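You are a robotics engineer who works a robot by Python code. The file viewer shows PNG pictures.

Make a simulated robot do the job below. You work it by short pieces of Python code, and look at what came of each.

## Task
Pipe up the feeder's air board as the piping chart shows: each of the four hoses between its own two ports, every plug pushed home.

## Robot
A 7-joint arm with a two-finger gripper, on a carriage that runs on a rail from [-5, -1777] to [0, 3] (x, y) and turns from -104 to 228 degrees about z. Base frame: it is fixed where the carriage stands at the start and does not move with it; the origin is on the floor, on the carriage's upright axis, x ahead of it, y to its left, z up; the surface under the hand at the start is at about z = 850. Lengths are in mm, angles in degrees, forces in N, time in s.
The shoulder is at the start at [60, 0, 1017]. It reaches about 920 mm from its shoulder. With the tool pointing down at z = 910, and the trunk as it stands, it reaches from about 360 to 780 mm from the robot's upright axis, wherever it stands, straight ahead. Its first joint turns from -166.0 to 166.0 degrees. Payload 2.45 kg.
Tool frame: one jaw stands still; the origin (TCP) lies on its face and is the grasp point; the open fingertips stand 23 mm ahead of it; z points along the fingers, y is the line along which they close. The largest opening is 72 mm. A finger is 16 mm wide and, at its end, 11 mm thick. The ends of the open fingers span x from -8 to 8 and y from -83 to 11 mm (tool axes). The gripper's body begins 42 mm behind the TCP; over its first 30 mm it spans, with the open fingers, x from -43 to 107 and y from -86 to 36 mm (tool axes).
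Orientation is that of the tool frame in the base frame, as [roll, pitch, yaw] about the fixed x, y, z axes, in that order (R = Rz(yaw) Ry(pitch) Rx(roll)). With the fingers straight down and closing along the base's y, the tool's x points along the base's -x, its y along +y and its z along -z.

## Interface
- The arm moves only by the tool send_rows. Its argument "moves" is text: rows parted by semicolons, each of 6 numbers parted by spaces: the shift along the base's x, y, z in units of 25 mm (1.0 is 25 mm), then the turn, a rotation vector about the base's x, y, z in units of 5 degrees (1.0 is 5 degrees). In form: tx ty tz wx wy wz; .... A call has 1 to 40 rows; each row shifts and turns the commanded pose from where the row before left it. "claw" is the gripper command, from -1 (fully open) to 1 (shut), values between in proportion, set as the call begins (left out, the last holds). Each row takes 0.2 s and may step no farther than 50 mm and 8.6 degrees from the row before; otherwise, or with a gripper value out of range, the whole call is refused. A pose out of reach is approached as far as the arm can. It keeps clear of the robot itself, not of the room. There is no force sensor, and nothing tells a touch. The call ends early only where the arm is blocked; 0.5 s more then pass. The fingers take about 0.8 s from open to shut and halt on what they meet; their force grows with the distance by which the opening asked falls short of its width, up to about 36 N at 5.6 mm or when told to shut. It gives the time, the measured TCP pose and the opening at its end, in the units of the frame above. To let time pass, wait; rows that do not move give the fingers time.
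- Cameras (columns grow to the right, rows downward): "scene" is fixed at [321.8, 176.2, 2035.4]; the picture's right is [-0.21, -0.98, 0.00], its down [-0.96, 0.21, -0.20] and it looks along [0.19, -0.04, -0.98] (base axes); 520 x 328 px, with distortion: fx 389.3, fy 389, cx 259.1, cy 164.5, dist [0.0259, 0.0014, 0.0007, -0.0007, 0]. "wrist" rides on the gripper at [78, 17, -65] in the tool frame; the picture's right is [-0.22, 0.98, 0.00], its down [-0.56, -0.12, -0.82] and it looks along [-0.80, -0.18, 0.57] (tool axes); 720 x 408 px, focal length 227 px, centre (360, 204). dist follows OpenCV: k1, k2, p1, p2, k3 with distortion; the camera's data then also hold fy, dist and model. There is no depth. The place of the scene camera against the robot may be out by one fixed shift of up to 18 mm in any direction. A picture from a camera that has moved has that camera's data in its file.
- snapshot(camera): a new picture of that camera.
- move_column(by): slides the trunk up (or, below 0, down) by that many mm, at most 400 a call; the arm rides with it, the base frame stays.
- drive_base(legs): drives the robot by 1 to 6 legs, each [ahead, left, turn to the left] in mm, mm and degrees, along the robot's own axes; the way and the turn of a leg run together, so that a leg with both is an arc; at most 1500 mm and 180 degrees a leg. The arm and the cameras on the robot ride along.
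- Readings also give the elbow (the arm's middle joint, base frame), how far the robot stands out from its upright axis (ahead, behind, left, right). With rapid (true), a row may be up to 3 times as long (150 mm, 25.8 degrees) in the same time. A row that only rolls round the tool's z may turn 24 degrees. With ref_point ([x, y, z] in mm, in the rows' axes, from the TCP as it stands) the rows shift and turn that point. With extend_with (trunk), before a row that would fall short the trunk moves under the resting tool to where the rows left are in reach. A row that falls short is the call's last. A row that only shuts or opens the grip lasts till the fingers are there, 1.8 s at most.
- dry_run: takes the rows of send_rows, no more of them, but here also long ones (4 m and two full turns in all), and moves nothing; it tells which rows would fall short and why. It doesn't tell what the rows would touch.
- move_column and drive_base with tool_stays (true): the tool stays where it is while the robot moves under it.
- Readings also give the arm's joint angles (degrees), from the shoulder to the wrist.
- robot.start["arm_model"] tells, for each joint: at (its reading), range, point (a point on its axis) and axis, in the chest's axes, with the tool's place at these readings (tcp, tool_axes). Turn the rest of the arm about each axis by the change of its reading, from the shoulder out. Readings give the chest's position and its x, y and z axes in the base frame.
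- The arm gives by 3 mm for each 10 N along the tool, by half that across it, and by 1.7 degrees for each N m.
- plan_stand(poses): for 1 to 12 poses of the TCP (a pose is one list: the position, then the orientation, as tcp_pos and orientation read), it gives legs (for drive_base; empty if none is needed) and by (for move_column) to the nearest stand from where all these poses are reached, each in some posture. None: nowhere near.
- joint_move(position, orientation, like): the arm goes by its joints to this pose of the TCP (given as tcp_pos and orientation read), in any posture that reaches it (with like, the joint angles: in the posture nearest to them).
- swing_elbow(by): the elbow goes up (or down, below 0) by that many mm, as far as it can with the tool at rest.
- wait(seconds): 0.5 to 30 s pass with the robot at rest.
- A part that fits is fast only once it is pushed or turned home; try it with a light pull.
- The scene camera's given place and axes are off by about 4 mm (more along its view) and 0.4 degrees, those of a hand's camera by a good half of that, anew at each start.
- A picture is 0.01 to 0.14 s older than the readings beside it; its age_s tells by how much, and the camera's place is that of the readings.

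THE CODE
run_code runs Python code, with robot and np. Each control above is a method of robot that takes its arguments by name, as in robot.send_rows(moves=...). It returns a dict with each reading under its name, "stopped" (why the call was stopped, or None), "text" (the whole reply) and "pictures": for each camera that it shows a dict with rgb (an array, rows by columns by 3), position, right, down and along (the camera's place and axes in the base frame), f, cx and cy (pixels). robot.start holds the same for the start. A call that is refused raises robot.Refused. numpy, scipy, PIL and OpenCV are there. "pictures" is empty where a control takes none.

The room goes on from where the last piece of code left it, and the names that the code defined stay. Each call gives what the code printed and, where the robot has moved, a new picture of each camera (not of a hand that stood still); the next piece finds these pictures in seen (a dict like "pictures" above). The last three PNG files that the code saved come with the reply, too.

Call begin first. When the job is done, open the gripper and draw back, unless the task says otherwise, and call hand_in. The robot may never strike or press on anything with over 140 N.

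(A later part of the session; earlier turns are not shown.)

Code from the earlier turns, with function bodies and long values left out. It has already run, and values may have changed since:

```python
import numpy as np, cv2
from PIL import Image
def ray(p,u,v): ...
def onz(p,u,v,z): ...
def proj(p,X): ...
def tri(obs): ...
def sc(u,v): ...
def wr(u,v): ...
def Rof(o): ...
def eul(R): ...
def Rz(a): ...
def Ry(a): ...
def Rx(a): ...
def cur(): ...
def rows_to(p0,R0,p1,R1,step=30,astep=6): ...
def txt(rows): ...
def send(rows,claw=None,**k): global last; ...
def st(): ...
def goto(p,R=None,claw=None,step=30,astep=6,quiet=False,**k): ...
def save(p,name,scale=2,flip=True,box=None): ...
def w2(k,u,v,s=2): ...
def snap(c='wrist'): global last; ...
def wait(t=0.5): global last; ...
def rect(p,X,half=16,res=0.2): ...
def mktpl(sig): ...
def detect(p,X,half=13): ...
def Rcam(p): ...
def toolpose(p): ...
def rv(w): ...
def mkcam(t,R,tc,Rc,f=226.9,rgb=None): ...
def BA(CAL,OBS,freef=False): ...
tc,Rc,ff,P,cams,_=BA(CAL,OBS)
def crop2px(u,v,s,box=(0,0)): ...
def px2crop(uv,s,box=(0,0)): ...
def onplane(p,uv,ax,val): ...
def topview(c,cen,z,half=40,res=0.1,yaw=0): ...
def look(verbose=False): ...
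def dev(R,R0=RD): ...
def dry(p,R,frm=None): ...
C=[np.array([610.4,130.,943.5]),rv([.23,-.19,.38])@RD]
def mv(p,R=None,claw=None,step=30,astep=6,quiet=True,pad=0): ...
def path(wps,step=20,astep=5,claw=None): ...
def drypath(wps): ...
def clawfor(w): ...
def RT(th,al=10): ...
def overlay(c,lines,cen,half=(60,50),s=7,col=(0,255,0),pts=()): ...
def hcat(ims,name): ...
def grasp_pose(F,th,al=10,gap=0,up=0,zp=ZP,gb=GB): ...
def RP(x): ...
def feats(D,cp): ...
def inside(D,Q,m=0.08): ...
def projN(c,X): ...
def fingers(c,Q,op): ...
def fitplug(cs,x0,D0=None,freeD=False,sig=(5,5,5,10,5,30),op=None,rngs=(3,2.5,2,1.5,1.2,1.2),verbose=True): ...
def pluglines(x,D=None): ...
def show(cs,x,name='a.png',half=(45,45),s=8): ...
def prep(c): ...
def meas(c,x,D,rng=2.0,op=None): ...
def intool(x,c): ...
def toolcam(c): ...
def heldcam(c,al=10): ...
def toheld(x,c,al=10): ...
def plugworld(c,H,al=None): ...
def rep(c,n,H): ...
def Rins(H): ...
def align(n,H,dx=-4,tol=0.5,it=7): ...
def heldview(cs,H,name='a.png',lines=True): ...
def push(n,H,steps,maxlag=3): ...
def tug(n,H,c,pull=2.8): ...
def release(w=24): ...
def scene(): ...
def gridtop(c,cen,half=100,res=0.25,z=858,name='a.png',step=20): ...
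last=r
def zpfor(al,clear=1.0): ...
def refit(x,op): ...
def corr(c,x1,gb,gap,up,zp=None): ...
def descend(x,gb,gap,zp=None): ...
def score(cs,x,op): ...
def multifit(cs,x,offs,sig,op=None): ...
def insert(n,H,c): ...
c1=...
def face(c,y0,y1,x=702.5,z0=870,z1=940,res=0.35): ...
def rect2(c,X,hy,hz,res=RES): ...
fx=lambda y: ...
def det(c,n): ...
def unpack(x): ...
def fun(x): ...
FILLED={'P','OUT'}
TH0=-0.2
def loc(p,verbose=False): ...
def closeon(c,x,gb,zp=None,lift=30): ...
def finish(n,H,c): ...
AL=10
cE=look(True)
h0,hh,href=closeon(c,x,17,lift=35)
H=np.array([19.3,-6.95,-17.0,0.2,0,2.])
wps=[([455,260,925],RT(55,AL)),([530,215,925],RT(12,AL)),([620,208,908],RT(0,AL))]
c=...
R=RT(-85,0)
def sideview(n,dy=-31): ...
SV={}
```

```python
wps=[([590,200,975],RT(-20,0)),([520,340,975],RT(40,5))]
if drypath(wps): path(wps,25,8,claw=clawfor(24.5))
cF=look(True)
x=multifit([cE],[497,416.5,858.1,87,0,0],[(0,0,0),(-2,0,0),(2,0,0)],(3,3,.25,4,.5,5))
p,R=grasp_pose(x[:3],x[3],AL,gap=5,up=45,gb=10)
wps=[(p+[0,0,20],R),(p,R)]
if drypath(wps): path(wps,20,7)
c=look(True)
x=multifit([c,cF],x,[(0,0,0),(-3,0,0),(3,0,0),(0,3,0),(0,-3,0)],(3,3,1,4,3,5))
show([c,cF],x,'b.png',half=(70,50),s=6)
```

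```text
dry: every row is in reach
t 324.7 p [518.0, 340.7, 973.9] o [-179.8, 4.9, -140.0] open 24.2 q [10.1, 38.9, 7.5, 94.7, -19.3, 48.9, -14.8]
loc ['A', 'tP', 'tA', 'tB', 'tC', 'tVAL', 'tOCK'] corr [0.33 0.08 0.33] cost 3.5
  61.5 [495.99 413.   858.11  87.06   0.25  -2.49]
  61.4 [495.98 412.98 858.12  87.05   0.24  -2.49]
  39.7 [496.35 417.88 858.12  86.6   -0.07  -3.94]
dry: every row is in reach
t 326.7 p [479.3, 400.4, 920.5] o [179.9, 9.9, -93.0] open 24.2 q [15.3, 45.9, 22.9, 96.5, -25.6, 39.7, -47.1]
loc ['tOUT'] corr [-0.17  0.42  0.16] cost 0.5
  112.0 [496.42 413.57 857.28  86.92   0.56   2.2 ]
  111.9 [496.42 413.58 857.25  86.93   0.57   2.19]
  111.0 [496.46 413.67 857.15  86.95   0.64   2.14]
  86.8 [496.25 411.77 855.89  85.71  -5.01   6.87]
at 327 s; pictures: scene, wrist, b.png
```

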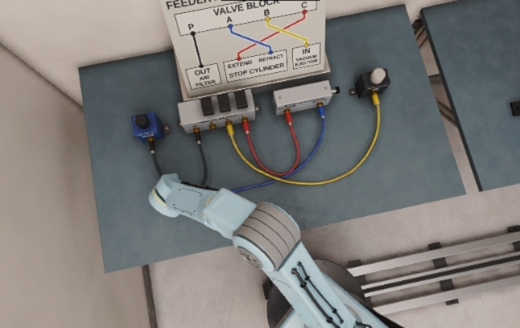

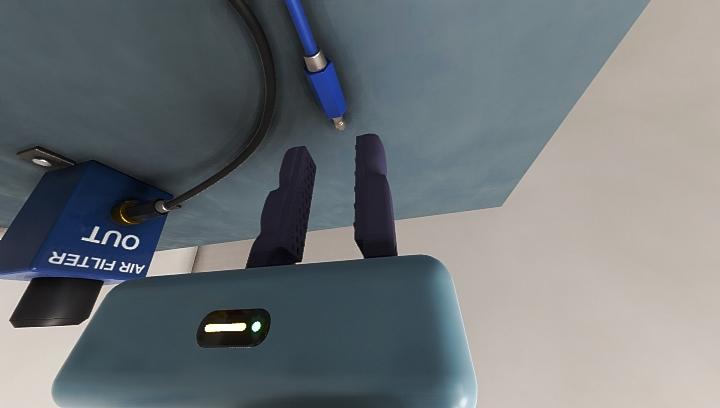

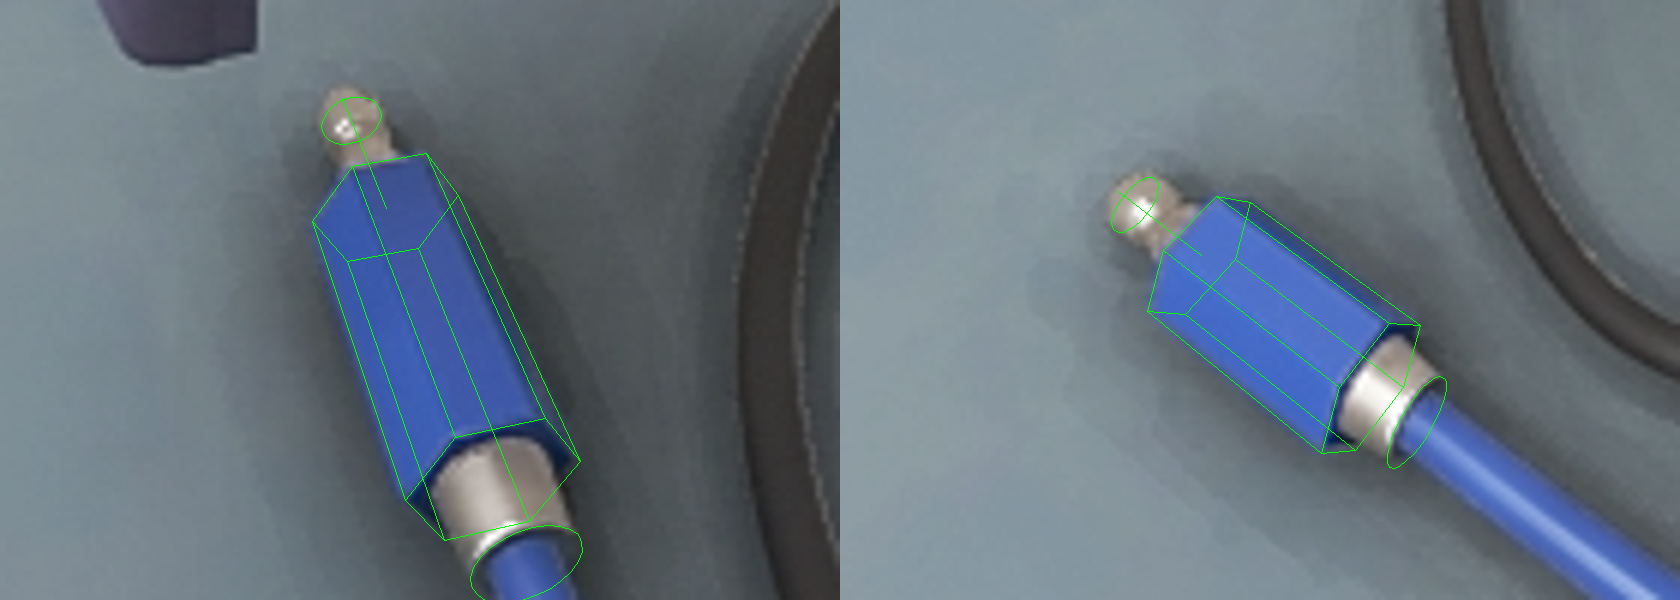

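```python
x,_=fitplug([c],np.r_[x[:2],857.9,x[3],0,x[5]],sig=(2,2,.2,2,.4,3),op=24.2)
c,x=descend(x,11,5); st()
```

```text
fit [495.79 412.99 857.87  87.     0.04   5.33] sd [0.1  0.18 0.18 0.19 0.26 0.87] n [83] rms 0.54 
fit [495.39 412.73 857.75  87.22  -0.13   4.59] sd [0.12 0.26 0.21 0.16 0.23 0.72] n [85] rms 0.66 
in tool: front [ -7.61 -14.89  33.45] axis [-0.984, 0.003, 0.175] tilt -10.1 yaw 0.2 at x=0: [  0.   -14.91  32.09]
move [  1.85  -1.03 -12.08]
fit [495.73 411.99 857.79  87.29  -0.08   2.26] sd [0.13 0.31 0.2  0.17 0.23 0.83] n [77] rms 0.63 
in tool: front [-10.93 -13.62  20.91] axis [-0.985, 0.005, 0.175] tilt -10.1 yaw 0.3 at x=0: [  0.   -13.67  18.96]
left [ 0.67  0.12 -0.66]
t 329.4 p [481.4, 398.5, 876.2] o [180.0, 9.9, -93.0] open 24.2 q [14.4, 50.2, 21.1, 96.9, -25.8, 34.1, -44.9]
at 329 s; pictures: scene, wrist, a.png
```

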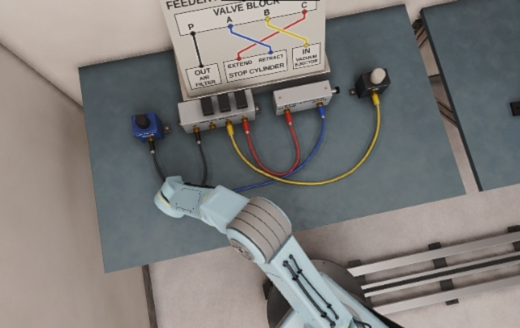

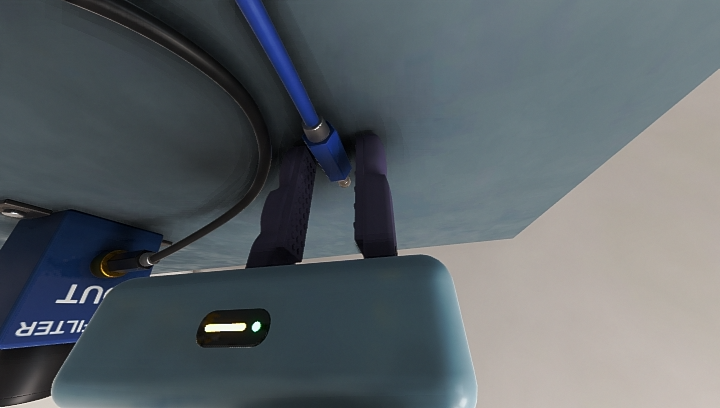

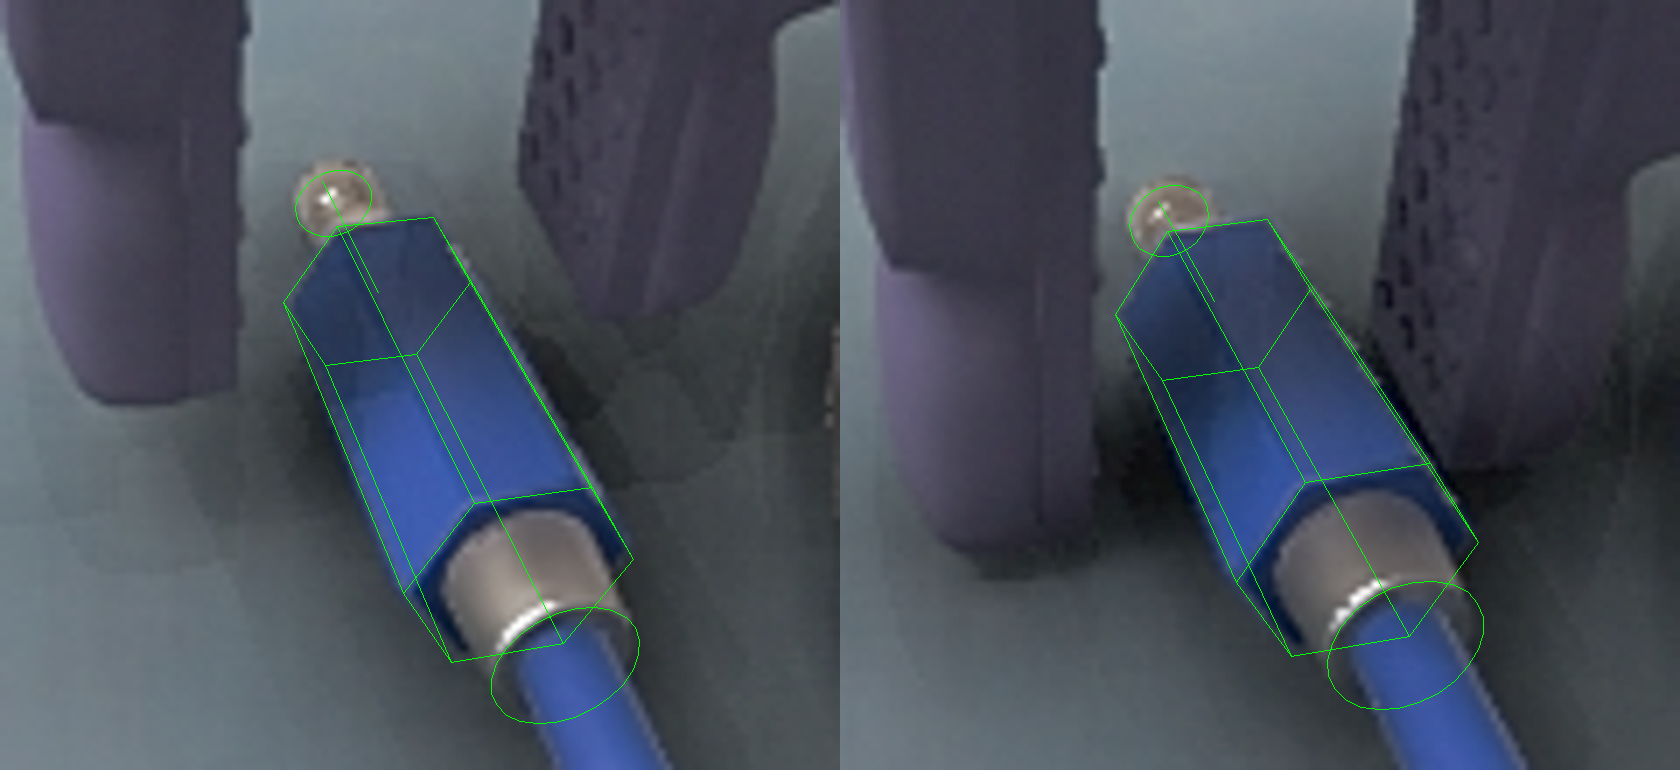

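```python
mv(C[0]+C[1]@np.array([0,-3,0]),pad=1); send([np.zeros(6)]*2,claw=clawfor(21)); c,x=refit(x,21)
h0,hh,href=closeon(c,x,16,lift=35)
```

```text
fit [497.02 412.89 857.92  87.49  -0.2    0.94] sd [0.15 0.33 0.21 0.26 0.28 0.69] n [69] rms 0.69 
in tool: front [-11.12  -8.98  21.63] axis [-0.984, 0.007, 0.176] tilt -10.1 yaw 0.4 at x=0: [ 0.   -9.06 19.64]
shift [ 0.15 -4.59 -1.31]
  40.9 [497.61 412.54 857.96  87.19  -0.02   0.29]
  32.1 [497.45 410.21 858.05  86.73  -0.65   0.47]
  26.5 [497.42 416.91 858.09  87.59  -0.74   1.14]
in tool: front [-16.64 -10.    21.03] axis [-0.985, 0.002, 0.173] tilt -10.0 yaw 0.1 at x=0: [  0.   -10.04  18.11]
before closing [ 20.03 -10.   -17.82   0.11   0.04   0.24]
t 332.6 p [486.9, 392.6, 876.0] o [180.0, 10.0, -92.9] open 14.5 q [15.2, 50.3, 21.2, 97.1, -25.8, 34.0, -45.5]
t 333.7 p [486.7, 392.2, 910.6] o [180.0, 9.9, -93.0] open 14.5 q [16.2, 46.8, 22.6, 96.9, -25.6, 38.4, -47.5]
  29.3 [ 18.61  -7.06 -17.37  -0.17  -0.81   0.1 ]
  28.6 [ 19.78  -7.25 -17.75   0.15   0.08  -0.22]
  24.8 [ 20.08  -7.06 -17.74   0.32   0.49  11.76]
at 334 s; pictures: scene, wrist, a.png
```

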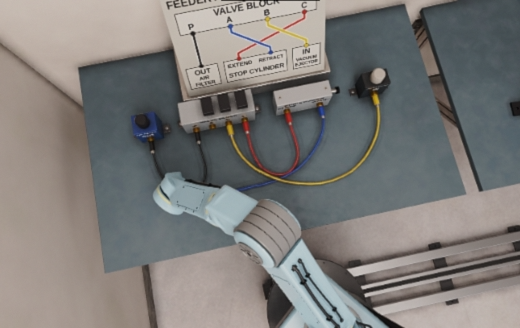

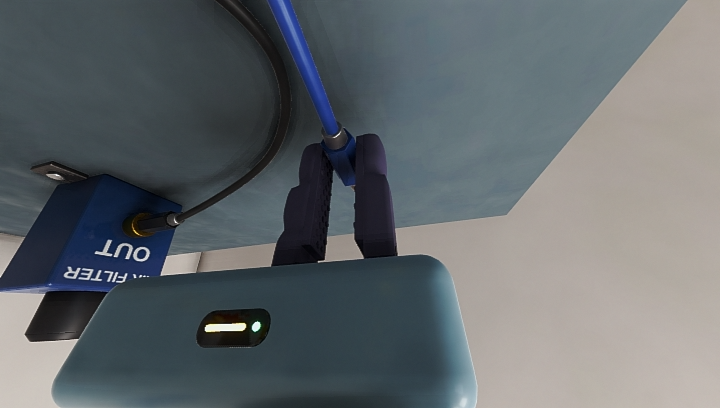

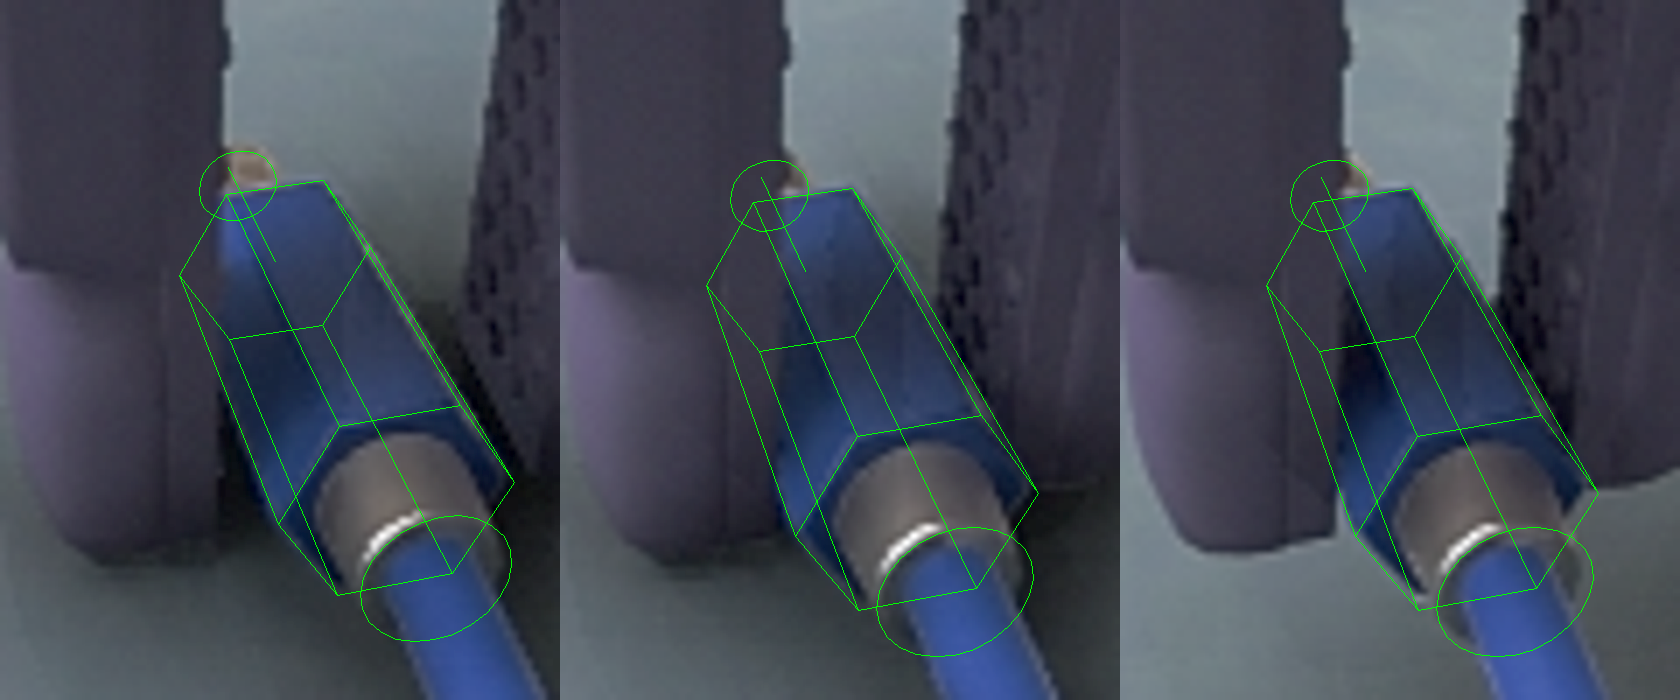

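```python
H=np.array([19.7,-7.05,-17.7,0.1,0,0.])
wps=[([475,315,915],RT(55,AL)),([525,263,915],RT(10,AL)),([620,258,908],RT(0,AL))]
if drypath(wps):
    path(wps,14,5)
    c=look(True); hh,_=fitplug([heldcam(c,AL)],H,sig=(.5,.5,.5,1,2,8),op=last['opening'])
    c=align('A',H)
    heldview([href,c],H); st()
```

```text
dry: every row is in reach
t 338.9 p [616.2, 257.3, 908.1] o [-179.8, 10.2, -180.0] open 14.5 q [9.4, 49.2, -9.8, 87.6, -4.4, 39.9, 7.6]
loc ['tP', 'tC', 'tOUT', 'tEXT', 'tEND', 'tRAC', 'tRET', 'tCYL'] corr [ 1.   -0.4   0.28] cost 3.9
fit [ 19.59  -7.29 -17.78   0.16   0.1   -1.99] sd [0.4  0.17 0.3  0.3  0.52 0.8 ] n [47] rms 0.63 
  tip-port [-15.13   0.48  -0.59] gap of hex 31.3 yaw -0.1 pitch 0.1 lag [-3.17  0.39 -0.64] 6
  tip-port [-5.93 -0.37 -0.26] gap of hex 22.1 yaw -0.0 pitch 0.1 lag [-1.98 -0.14 -0.72] 6
t 340.8 p [649.3, 258.0, 904.6] o [180.0, 10.1, 179.8] open 14.5 q [11.2, 53.1, -9.4, 79.7, -5.4, 44.6, 5.5]
at 341 s; pictures: scene, wrist, a.png
```

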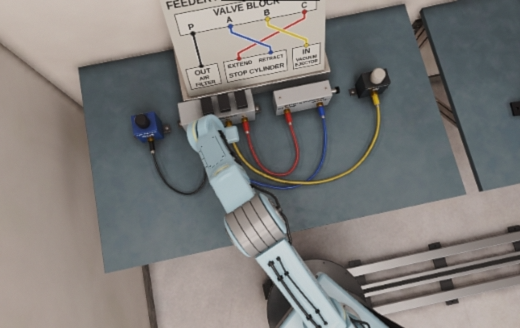

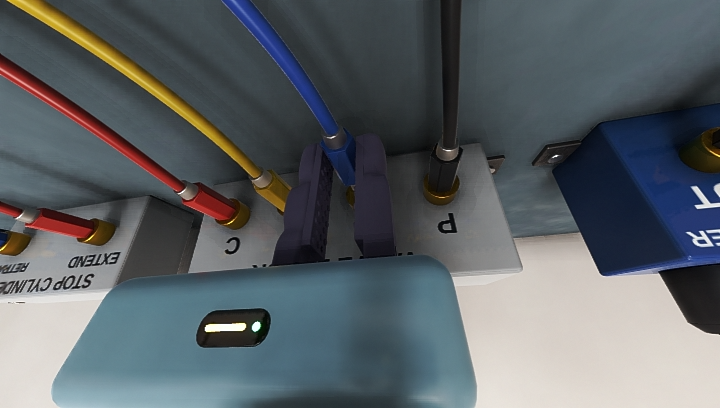

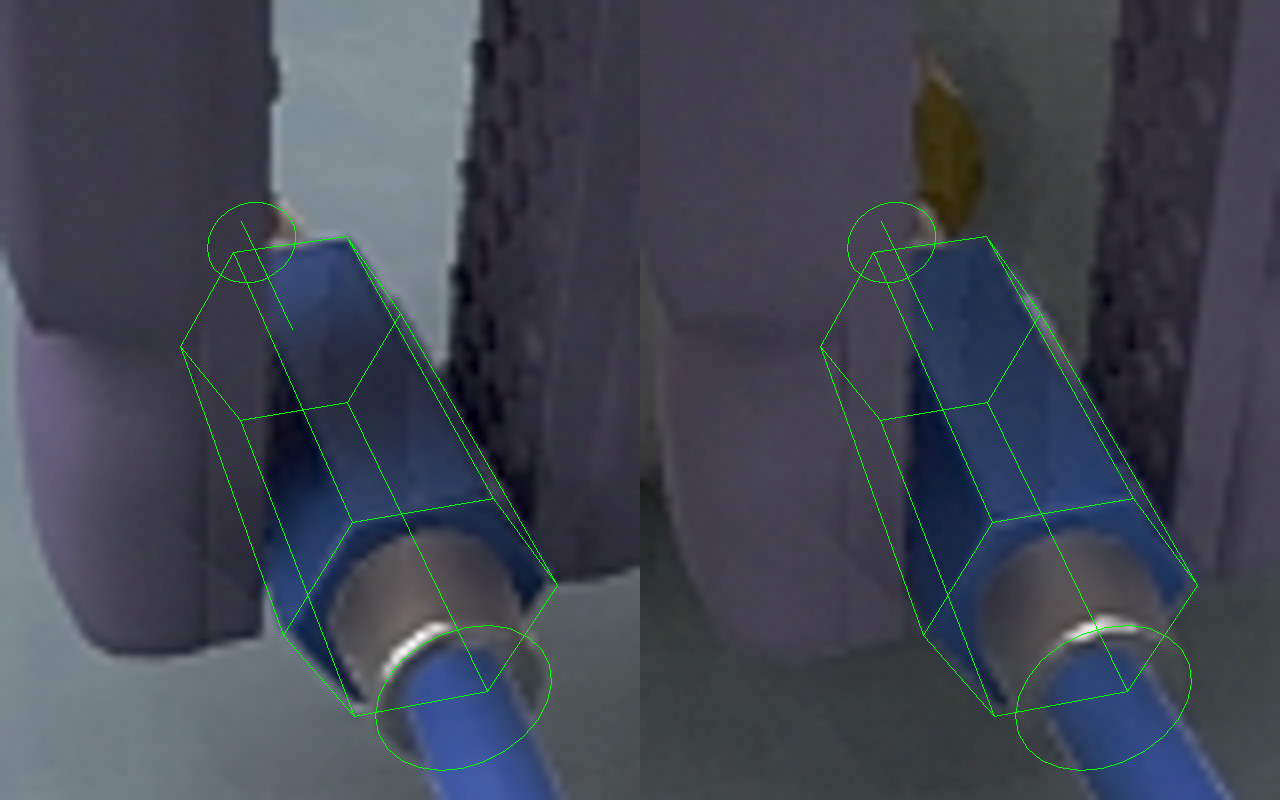

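```python
C[0]=C[0]+[-1.8,0,0]   # bookkeeping only: the tracked aim had drifted from the true one
mv(C[0]+[1.5,0.4,0.3],pad=1); c=look(); rep(c,'A',H)
ok,cs=finish('A',H,c)
```

```text
tip-port [-3.82  0.27 -0.65] gap of hex 20.0 yaw -0.1 pitch -0.0 lag [ 0.46  0.12 -1.36] 6
  tip-port [-1.42 -0.35 -0.74] gap of hex 17.6 yaw -0.0 pitch 0.0 lag [-0.15 -0.52 -1.48] 5
  tip-port [ 2.15 -0.23 -0.01] gap of hex 14.0 yaw -0.0 pitch 0.1 lag [ 0.41 -0.4  -0.76] 5
  tip-port [3.89 0.12 0.27] gap of hex 12.3 yaw 0.0 pitch -0.1 lag [-0.81 -0.09 -0.38] 5
  tip-port [6.69 0.1  0.26] gap of hex 9.5 yaw -0.0 pitch -0.2 lag [-0.97 -0.1  -0.31] 5
  tip-port [9.2  0.09 0.24] gap of hex 7.0 yaw 0.0 pitch 0.0 lag [-1.53 -0.18 -0.46] 5
  tip-port [10.08  0.13  0.22] gap of hex 6.1 yaw -0.1 pitch -0.2 lag [-2.55 -0.01 -0.32] 5
  tip-port [10.98  0.13  0.25] gap of hex 5.2 yaw -0.2 pitch -0.2 lag [-3.65  0.04 -0.31] 5
  tip-port [11.61  0.11  0.2 ] gap of hex 4.6 yaw -0.3 pitch -0.6 lag [-4.9   0.06 -0.14] 5
  tip-port [16.06  0.1   0.12] gap of hex 0.1 yaw -0.2 pitch -0.5 lag [-2.49  0.04 -0.3 ] 5
  tip-port [16.06  0.09  0.13] gap of hex 0.1 yaw -0.2 pitch -0.5 lag [-4.48  0.03 -0.27] 5
home
t 346.3 p [671.7, 258.5, 904.6] o [180.0, 9.5, 179.6] open 14.5 q [12.5, 56.1, -9.3, 72.6, -6.7, 50.1, 3.5]
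  tip-port [16.07  0.1   0.2 ] gap of hex 0.1 yaw -0.0 pitch -0.0 lag [-0.16 -0.14 -0.47] 5
pull:
  tip-port [16.    0.09  0.26] gap of hex 0.2 yaw 0.2 pitch 0.2 lag [ 2.47 -0.32 -0.56] 5
  tip-port [15.98  0.08  0.24] gap of hex 0.2 yaw 0.1 pitch -0.1 lag [-1.05 -0.23 -0.4 ] 5
holds True
t 351.9 p [633.6, 261.2, 953.0] o [179.8, 9.9, 179.9] open 24.6 q [9.9, 47.3, -10.1, 82.3, -6.8, 48.5, 4.9]
at 352 s; pictures: scene, wrist, a.png
```

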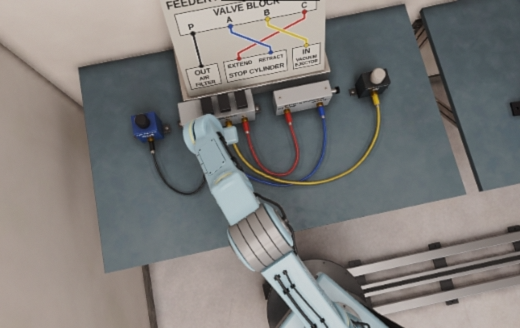

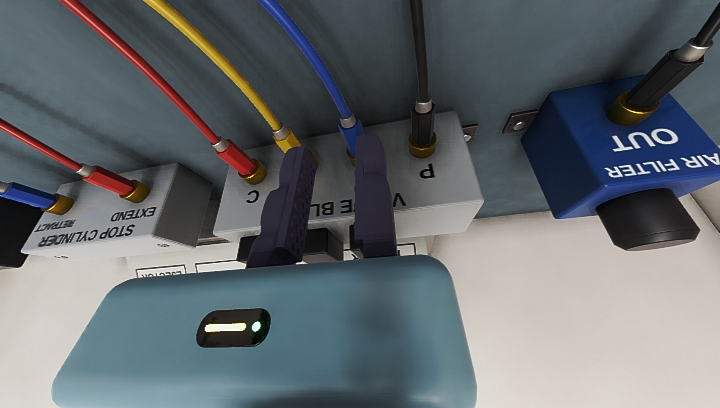

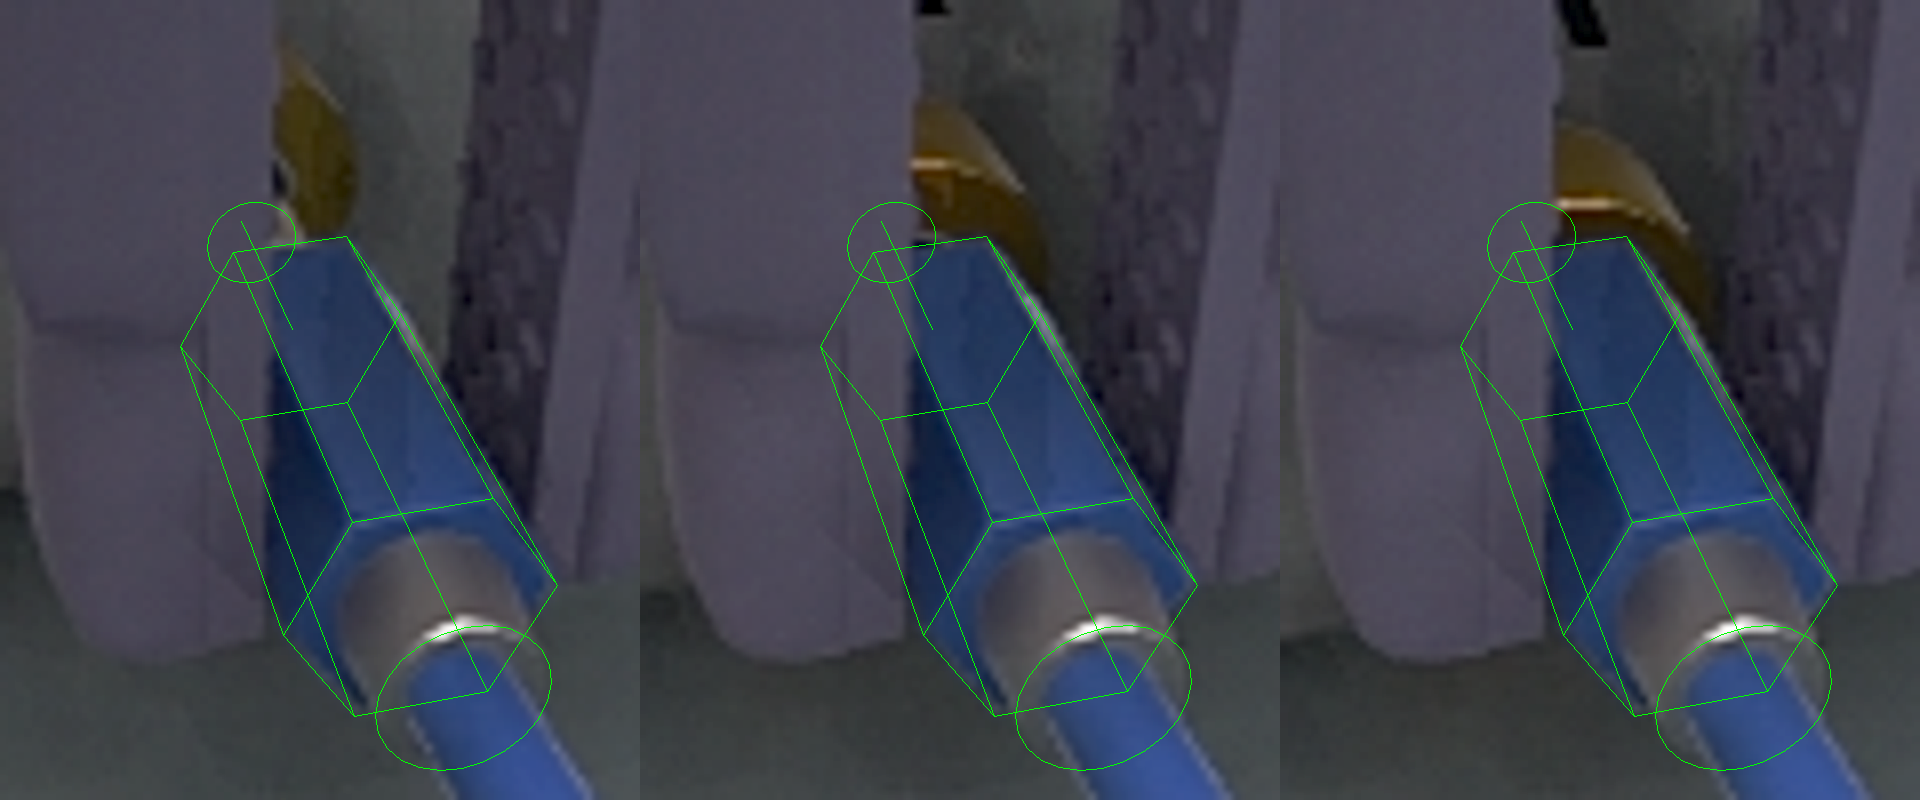

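```python
R=RT(-85,0)
path([([620,270,960],RT(-40,0)),([660,270,945],R)],20,7,claw=clawfor(40))
if drypath([([658,-290,938],R)]):
    for n in ['P','A','B','C','EXT','RET','IN']: SV[n]=sideview(n)
SV['OUT']=(c1 if False else None,None)
def strip(c,n):
    # view rectified on the plane through the plug's axis
    im=topview(c,(P[n][0]-14,P[n][1]),P[n][2]+5,32,0.08)
    return Image.fromarray(np.ascontiguousarray(np.rot90(im,1)[230:570])).point(lambda v:255*(v/255)**0.7)
ims=[strip(SV[n][0],n) for n in ['P','A','B','C','EXT','RET','IN']]
o=Image.new('RGB',(2*801,4*340))
for i,im in enumerate(ims): o.paste(im,((i//4)*801,(i%4)*340))
o.save('a.png'); st()
```

```text
t 354.8 p [661.0, 270.7, 942.1] o [180.0, 0.1, 94.9] open 40.3 q [3.2, 58.6, -29.5, 64.4, 6.9, 74.8, 69.1]
dry: every row is in reach
t 364.9 p [659.2, -292.5, 936.5] o [-180.0, 0.0, 95.1] open 40.3 q [56.9, 65.3, -25.7, 48.5, 0.8, 83.4, 21.6]
at 365 s; pictures: scene, wrist, a.png
```

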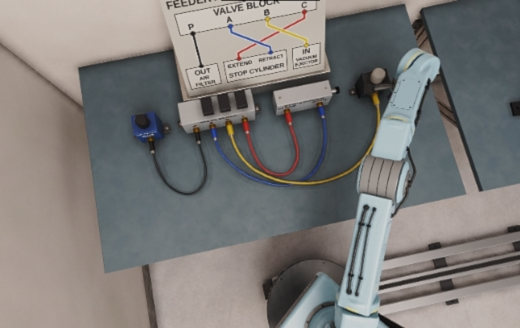

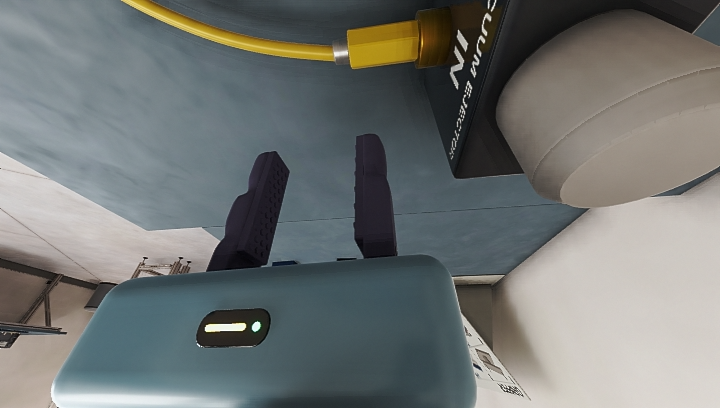

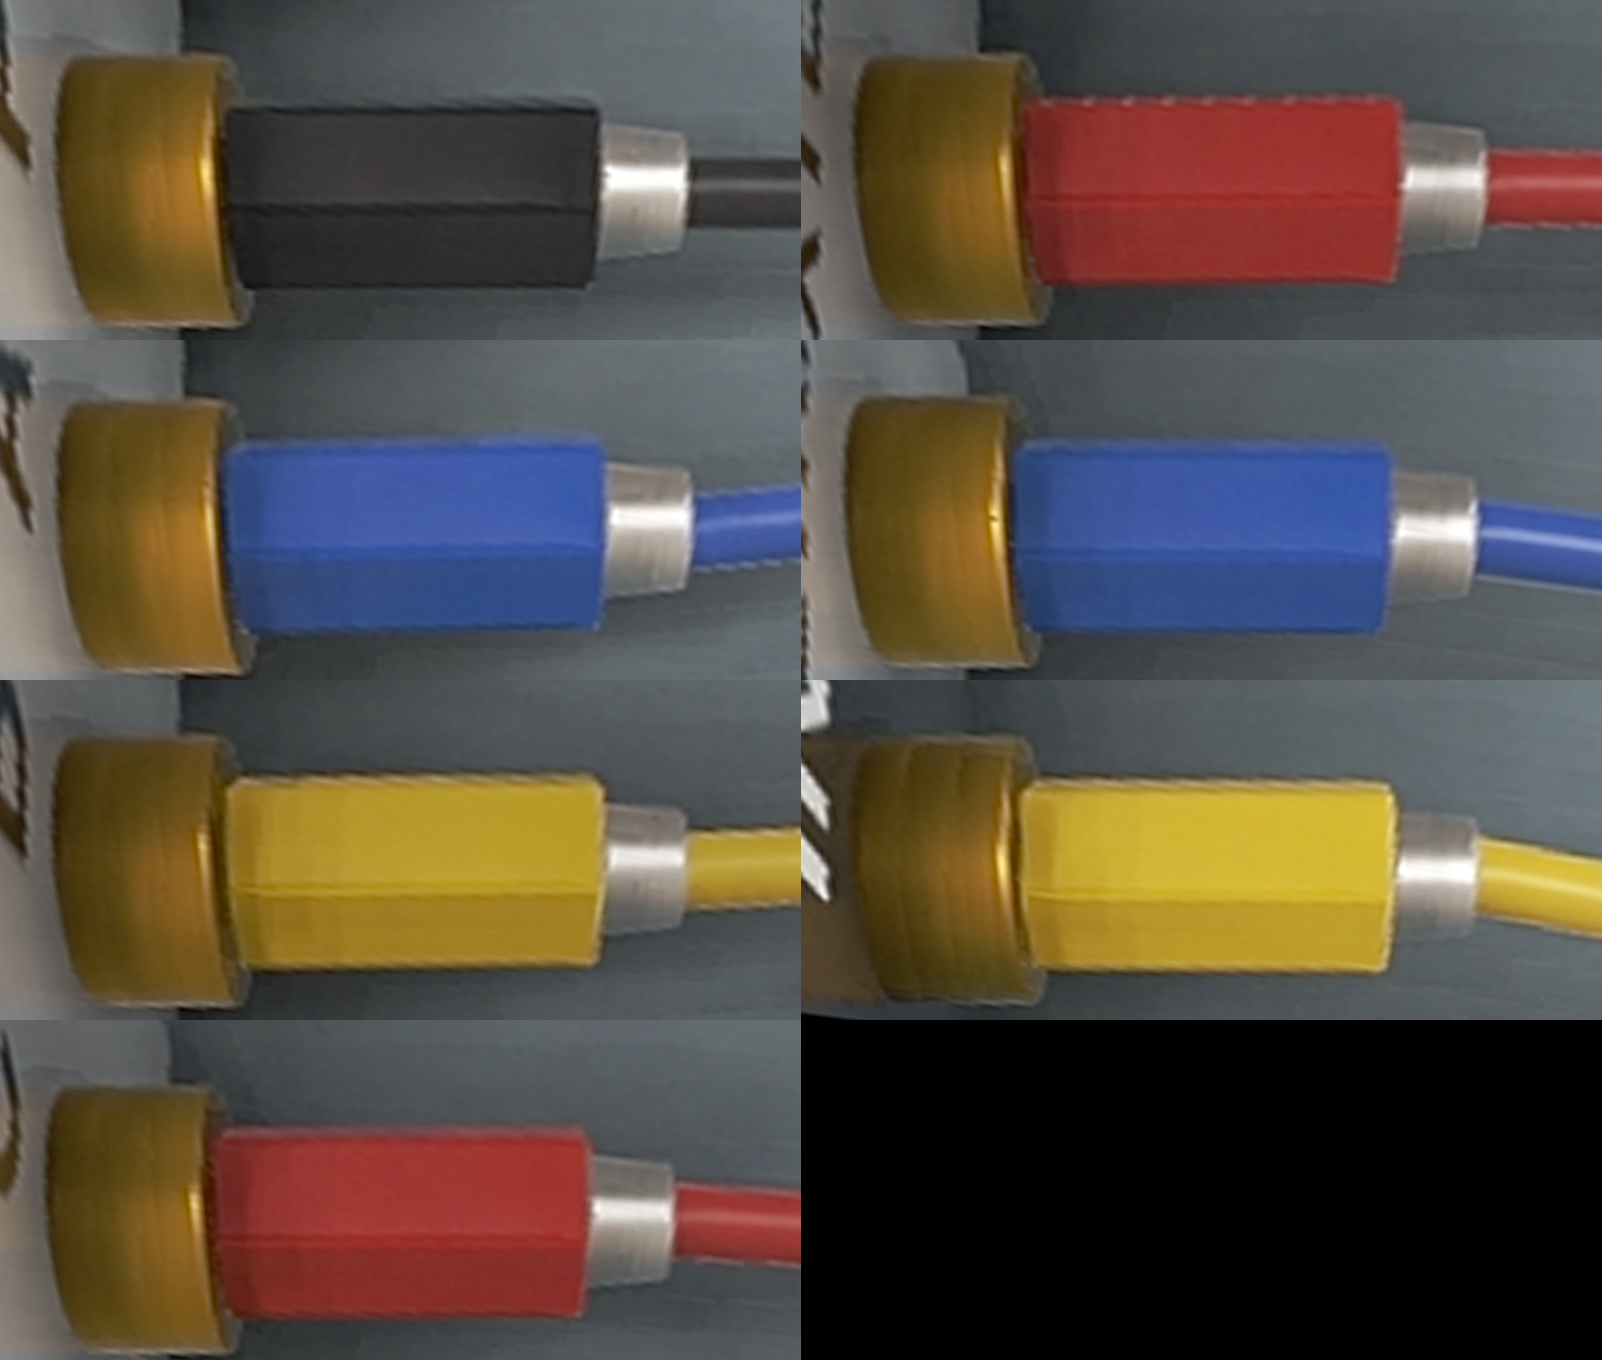

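```python
R=Rz(TH0)@RT(0,10)
H=np.array([19.5,-7.1,-17.4,0,0,0.]); pB=P['B']-H[:3]
wps=[([620,-250,975],RT(-45,0)),([610,0,975],RT(0,5)),([640,pB[1]+4,965],R),(pB+[-3,4,35],R)]
if drypath(wps): path(wps,25,7,claw=clawfor(25))
c=look(True); d=pB+[0,4,14]-c['t']; print(d); mv(C[0]+d,step=8,pad=1)
c=look(); d=pB+[0,3.5,0]-c['t']; print(d); mv(C[0]+d,step=6,pad=1)
c=look(); print(c['t']-pB,c['n'])
xB,_=fitplug([c],np.r_[P['B'],0,0,0],sig=(1.5,.2,.2,.5,.5,10),op=25); print(xB[:3]-P['B'])
show([c],xB,half=(70,55),s=7); cB0=c
```

```text
dry: every row is in reach
t 370.9 p [667.7, 209.8, 939.5] o [-179.8, 10.1, -179.9] open 25.1 q [16.6, 50.4, -8.5, 78.2, -7.6, 49.1, -0.3]
loc ['tP', 'tA', 'tVAL', 'tOCK', 'tEXT', 'tEND', 'tSTO', 'tRAC', 'tRET', 'tCYL'] corr [ 0.38 -0.08 -1.24] cost 5.4
[  3.43   2.48 -19.64]
[  0.54  -1.57 -15.72]
[0.23 4.58 0.42] 7
fit [690.16 200.69 887.07   0.27  -0.1    0.11] sd [0.27 0.1  0.15 0.19 0.25 0.55] n [71] rms 0.56 
[-0.84 -0.17  0.03]
at 373 s; pictures: scene, wrist, a.png
```

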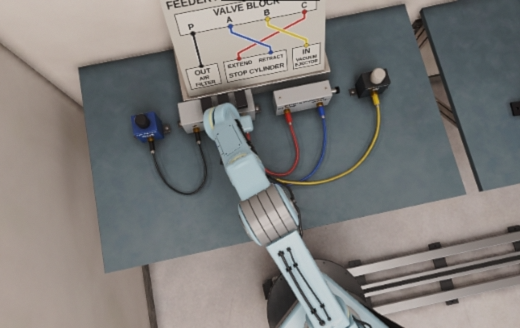

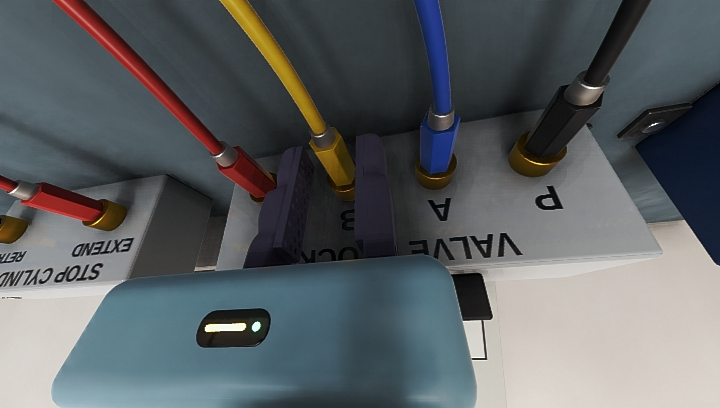

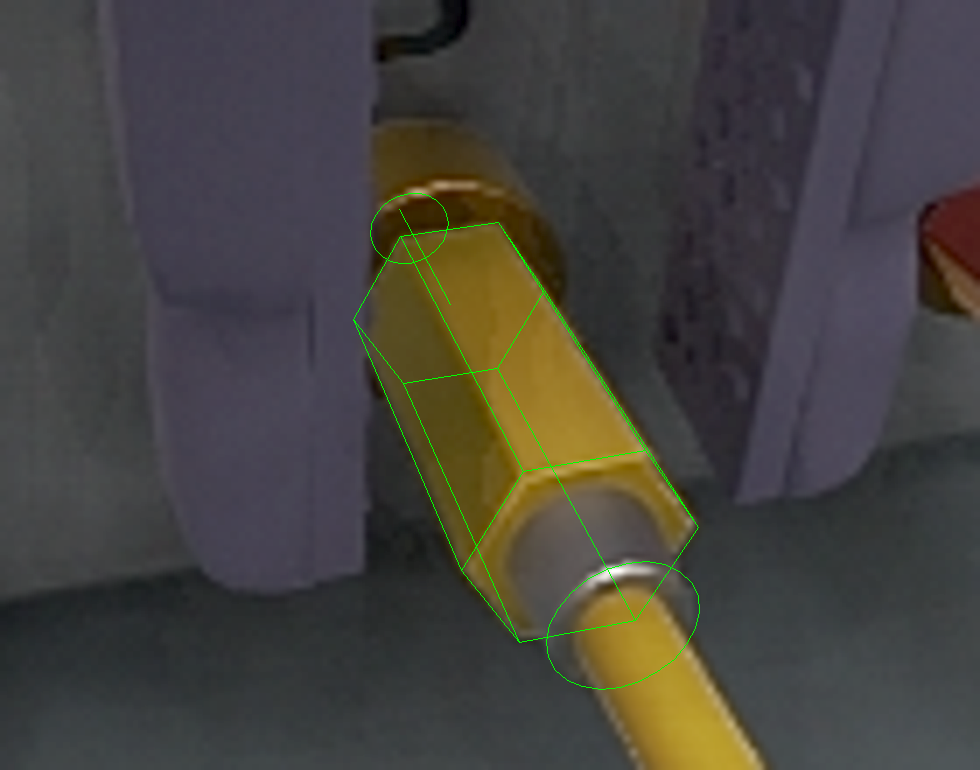

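```python
mv(C[0]+[0,-3.8,0],pad=2); send([np.zeros(6)]*2,claw=clawfor(19)); send([np.zeros(6)]*4,claw=1); st()
c=look(); H=toheld(xB,c,10); H[1]=-7.1; H[3:]=0; print(H); rep(c,'B',H); c0=c
for d in (2,2,2,1.5):
    mv(C[0]+[d,0,0],pad=2); c=look(); rep(c,'B',H)
cP=c
mv(C[0]+[-7.5,0,0],step=4,pad=2); c=look(); rep(c,'B',H)
mv(C[0]+[-3,0,0],pad=3); c=look(); print('pull'); rep(c,'B',H); cQ=c
mv(C[0]+[3.5,0,0],pad=2); c=look(); rep(c,'B',H)
heldview([c0,cP,cQ],H,lines=False)
```

```text
t 375.9 p [671.9, 208.5, 904.1] o [-179.8, 10.1, 180.0] open 14.2 q [17.0, 53.6, -8.1, 77.9, -6.4, 45.6, 0.7]
[ 17.9   -7.1  -17.22   0.     0.     0.  ]
  tip-port [15.36  0.4   0.05] gap of hex 0.8 yaw -0.1 pitch 0.1 lag [-0.22 -0.62  0.16] 7
  tip-port [15.39  0.39  0.02] gap of hex 0.8 yaw -0.2 pitch -0.1 lag [-2.12 -0.56  0.24] 8
  tip-port [15.62  0.38 -0.01] gap of hex 0.6 yaw -0.2 pitch -0.3 lag [-3.82 -0.54  0.35] 8
  tip-port [15.63  0.24 -0.02] gap of hex 0.6 yaw -0.3 pitch -0.6 lag [-5.74 -0.66  0.47] 7
  tip-port [15.66  0.18 -0.06] gap of hex 0.5 yaw -0.4 pitch -0.7 lag [-7.13 -0.64  0.53] 7
  tip-port [15.67  0.2   0.01] gap of hex 0.5 yaw -0.0 pitch -0.2 lag [ 0.18 -0.85  0.31] 7
pull
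  tip-port [15.6   0.21  0.07] gap of hex 0.6 yaw 0.3 pitch 0.5 lag [ 2.86 -1.03 -0.05] 7
  tip-port [15.53  0.17  0.05] gap of hex 0.7 yaw 0.1 pitch -0.0 lag [-0.53 -0.94  0.25] 7
at 382 s; pictures: scene, wrist, a.png
```

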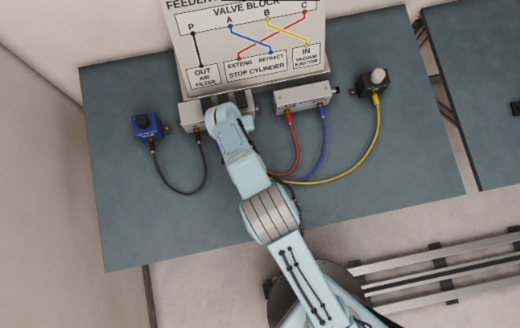

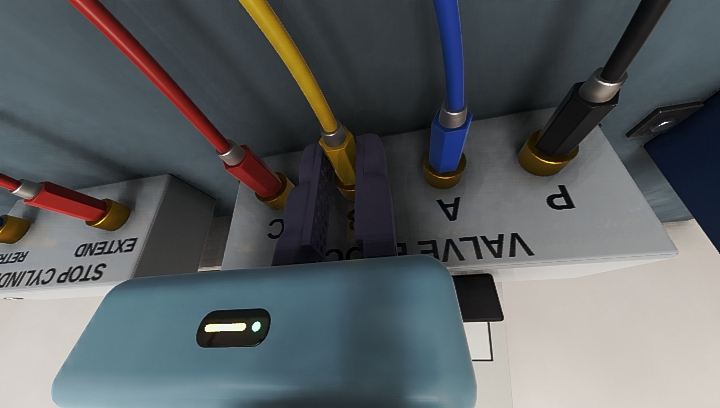

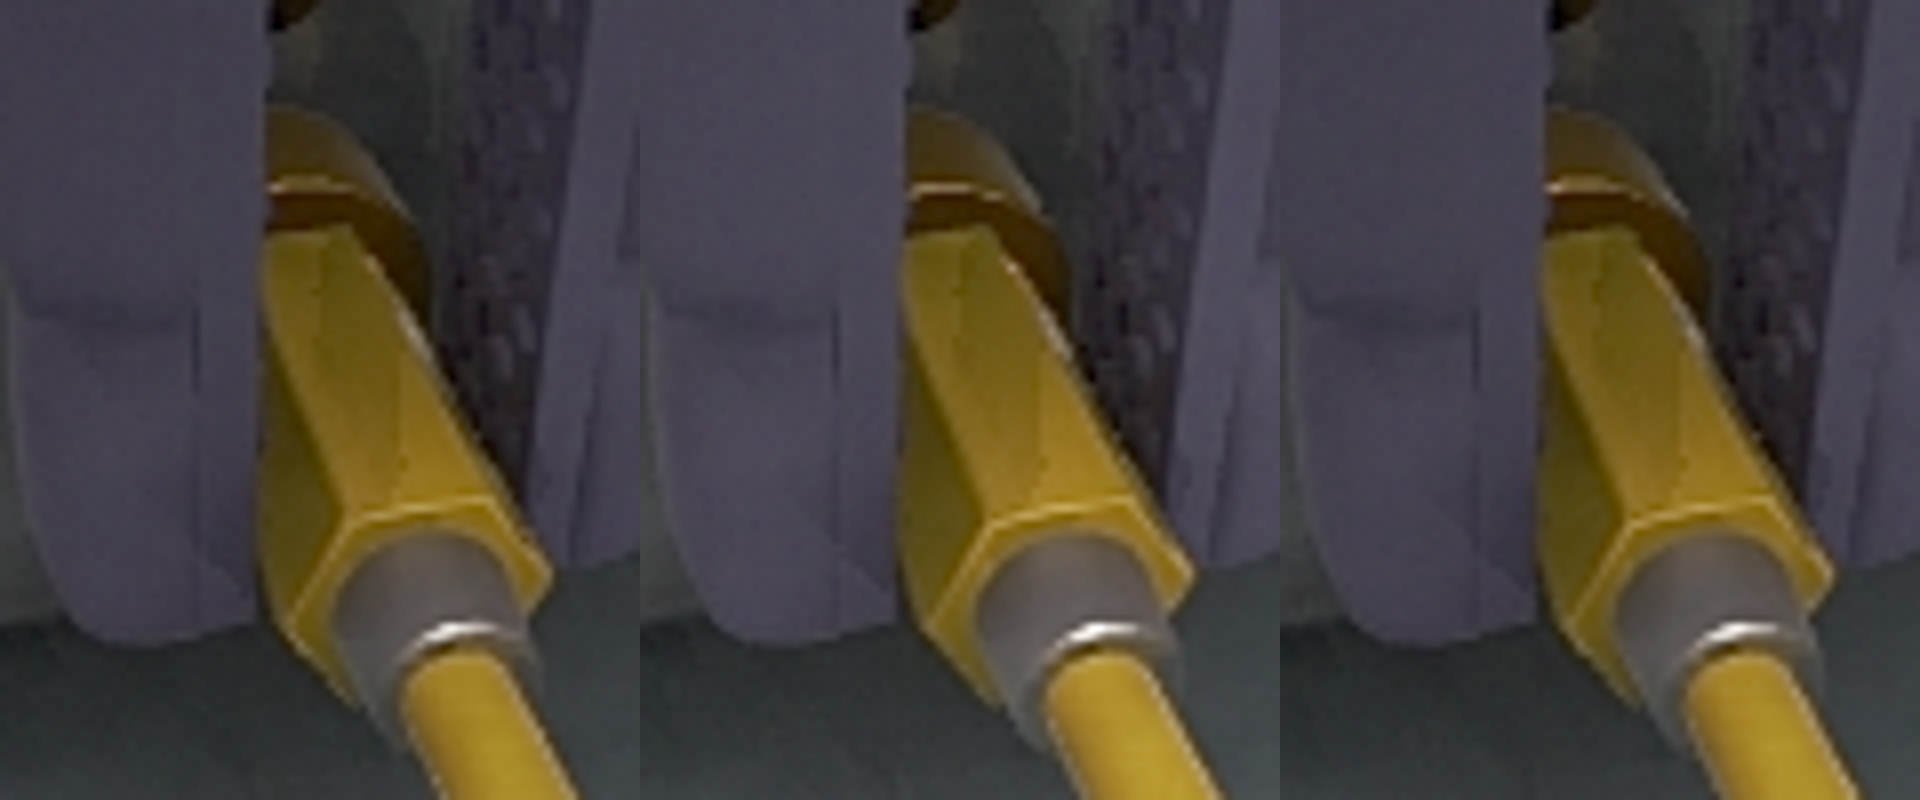

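```python
mv(C[0]+[6,0,0],step=2,pad=3); c=look(); rep(c,'B',H)
mv(C[0]+[-5.5,0,0],step=3,pad=1); c=look(); rep(c,'B',H)
release(); st()
path([([590,200,975],RT(0,3)),([540,200,985],RT(0,0))],20,6,claw=-1)
c=look(True)
for n in ('P','A','B','C'):
    x,_=fitplug([c],np.r_[P[n],0,0,0],sig=(1.5,.2,.2,.5,.5,10),op=72,verbose=False); print(n,x[:3]-P[n])
wps=[([470,100,1120],RT(-30,0))]
if drypath(wps): path(wps,30,7)
p=snap(); save(p,'a.png',2)
wps=[([330,-330,1150],RT(-20,0))]
if drypath(wps): path(wps,35,7)
wait(2); p=snap('scene'); save(p,'b.png',4,False,(60,0,440,260)); p=snap(); save(p,'c.png',2)
```

```text
tip-port [15.69  0.14 -0.  ] gap of hex 0.5 yaw -0.2 pitch -0.5 lag [-6.19 -0.84  0.47] 7
  tip-port [15.71  0.17  0.04] gap of hex 0.5 yaw -0.0 pitch -0.2 lag [-0.81 -0.91  0.3 ] 7
t 388.3 p [631.8, 211.3, 954.2] o [-179.9, 9.9, -180.0] open 24.5 q [14.8, 44.9, -8.9, 86.8, -6.8, 45.7, 1.6]
t 390.0 p [539.4, 198.0, 984.9] o [179.9, 0.0, -179.8] open 71.9 q [14.4, 34.8, -7.5, 100.4, -7.8, 52.8, -1.3]
loc ['tP', 'tA', 'tOUT', 'tVAL', 'tSTO'] corr [-0.62  0.04 -0.14] cost 1.5
P [-1.13  0.01 -0.03]
A [-1.14 -0.21 -0.03]
B [1.59 0.17 0.02]
C [-0.74  0.13 -0.04]
dry: every row is in reach
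t 391.8 p [470.7, 100.2, 1120.3] o [180.0, 0.1, 149.8] open 71.9 q [13.8, 14.2, -18.7, 108.7, -13.3, 68.0, 14.5]
dry: every row is in reach
t 394.8 p [329.8, -329.3, 1151.0] o [179.7, -0.1, 159.9] open 71.9 q [62.5, 19.6, -36.1, 98.3, -9.6, 78.5, -66.5]
at 397 s; pictures: scene, wrist, a.png, b.png, c.png
```

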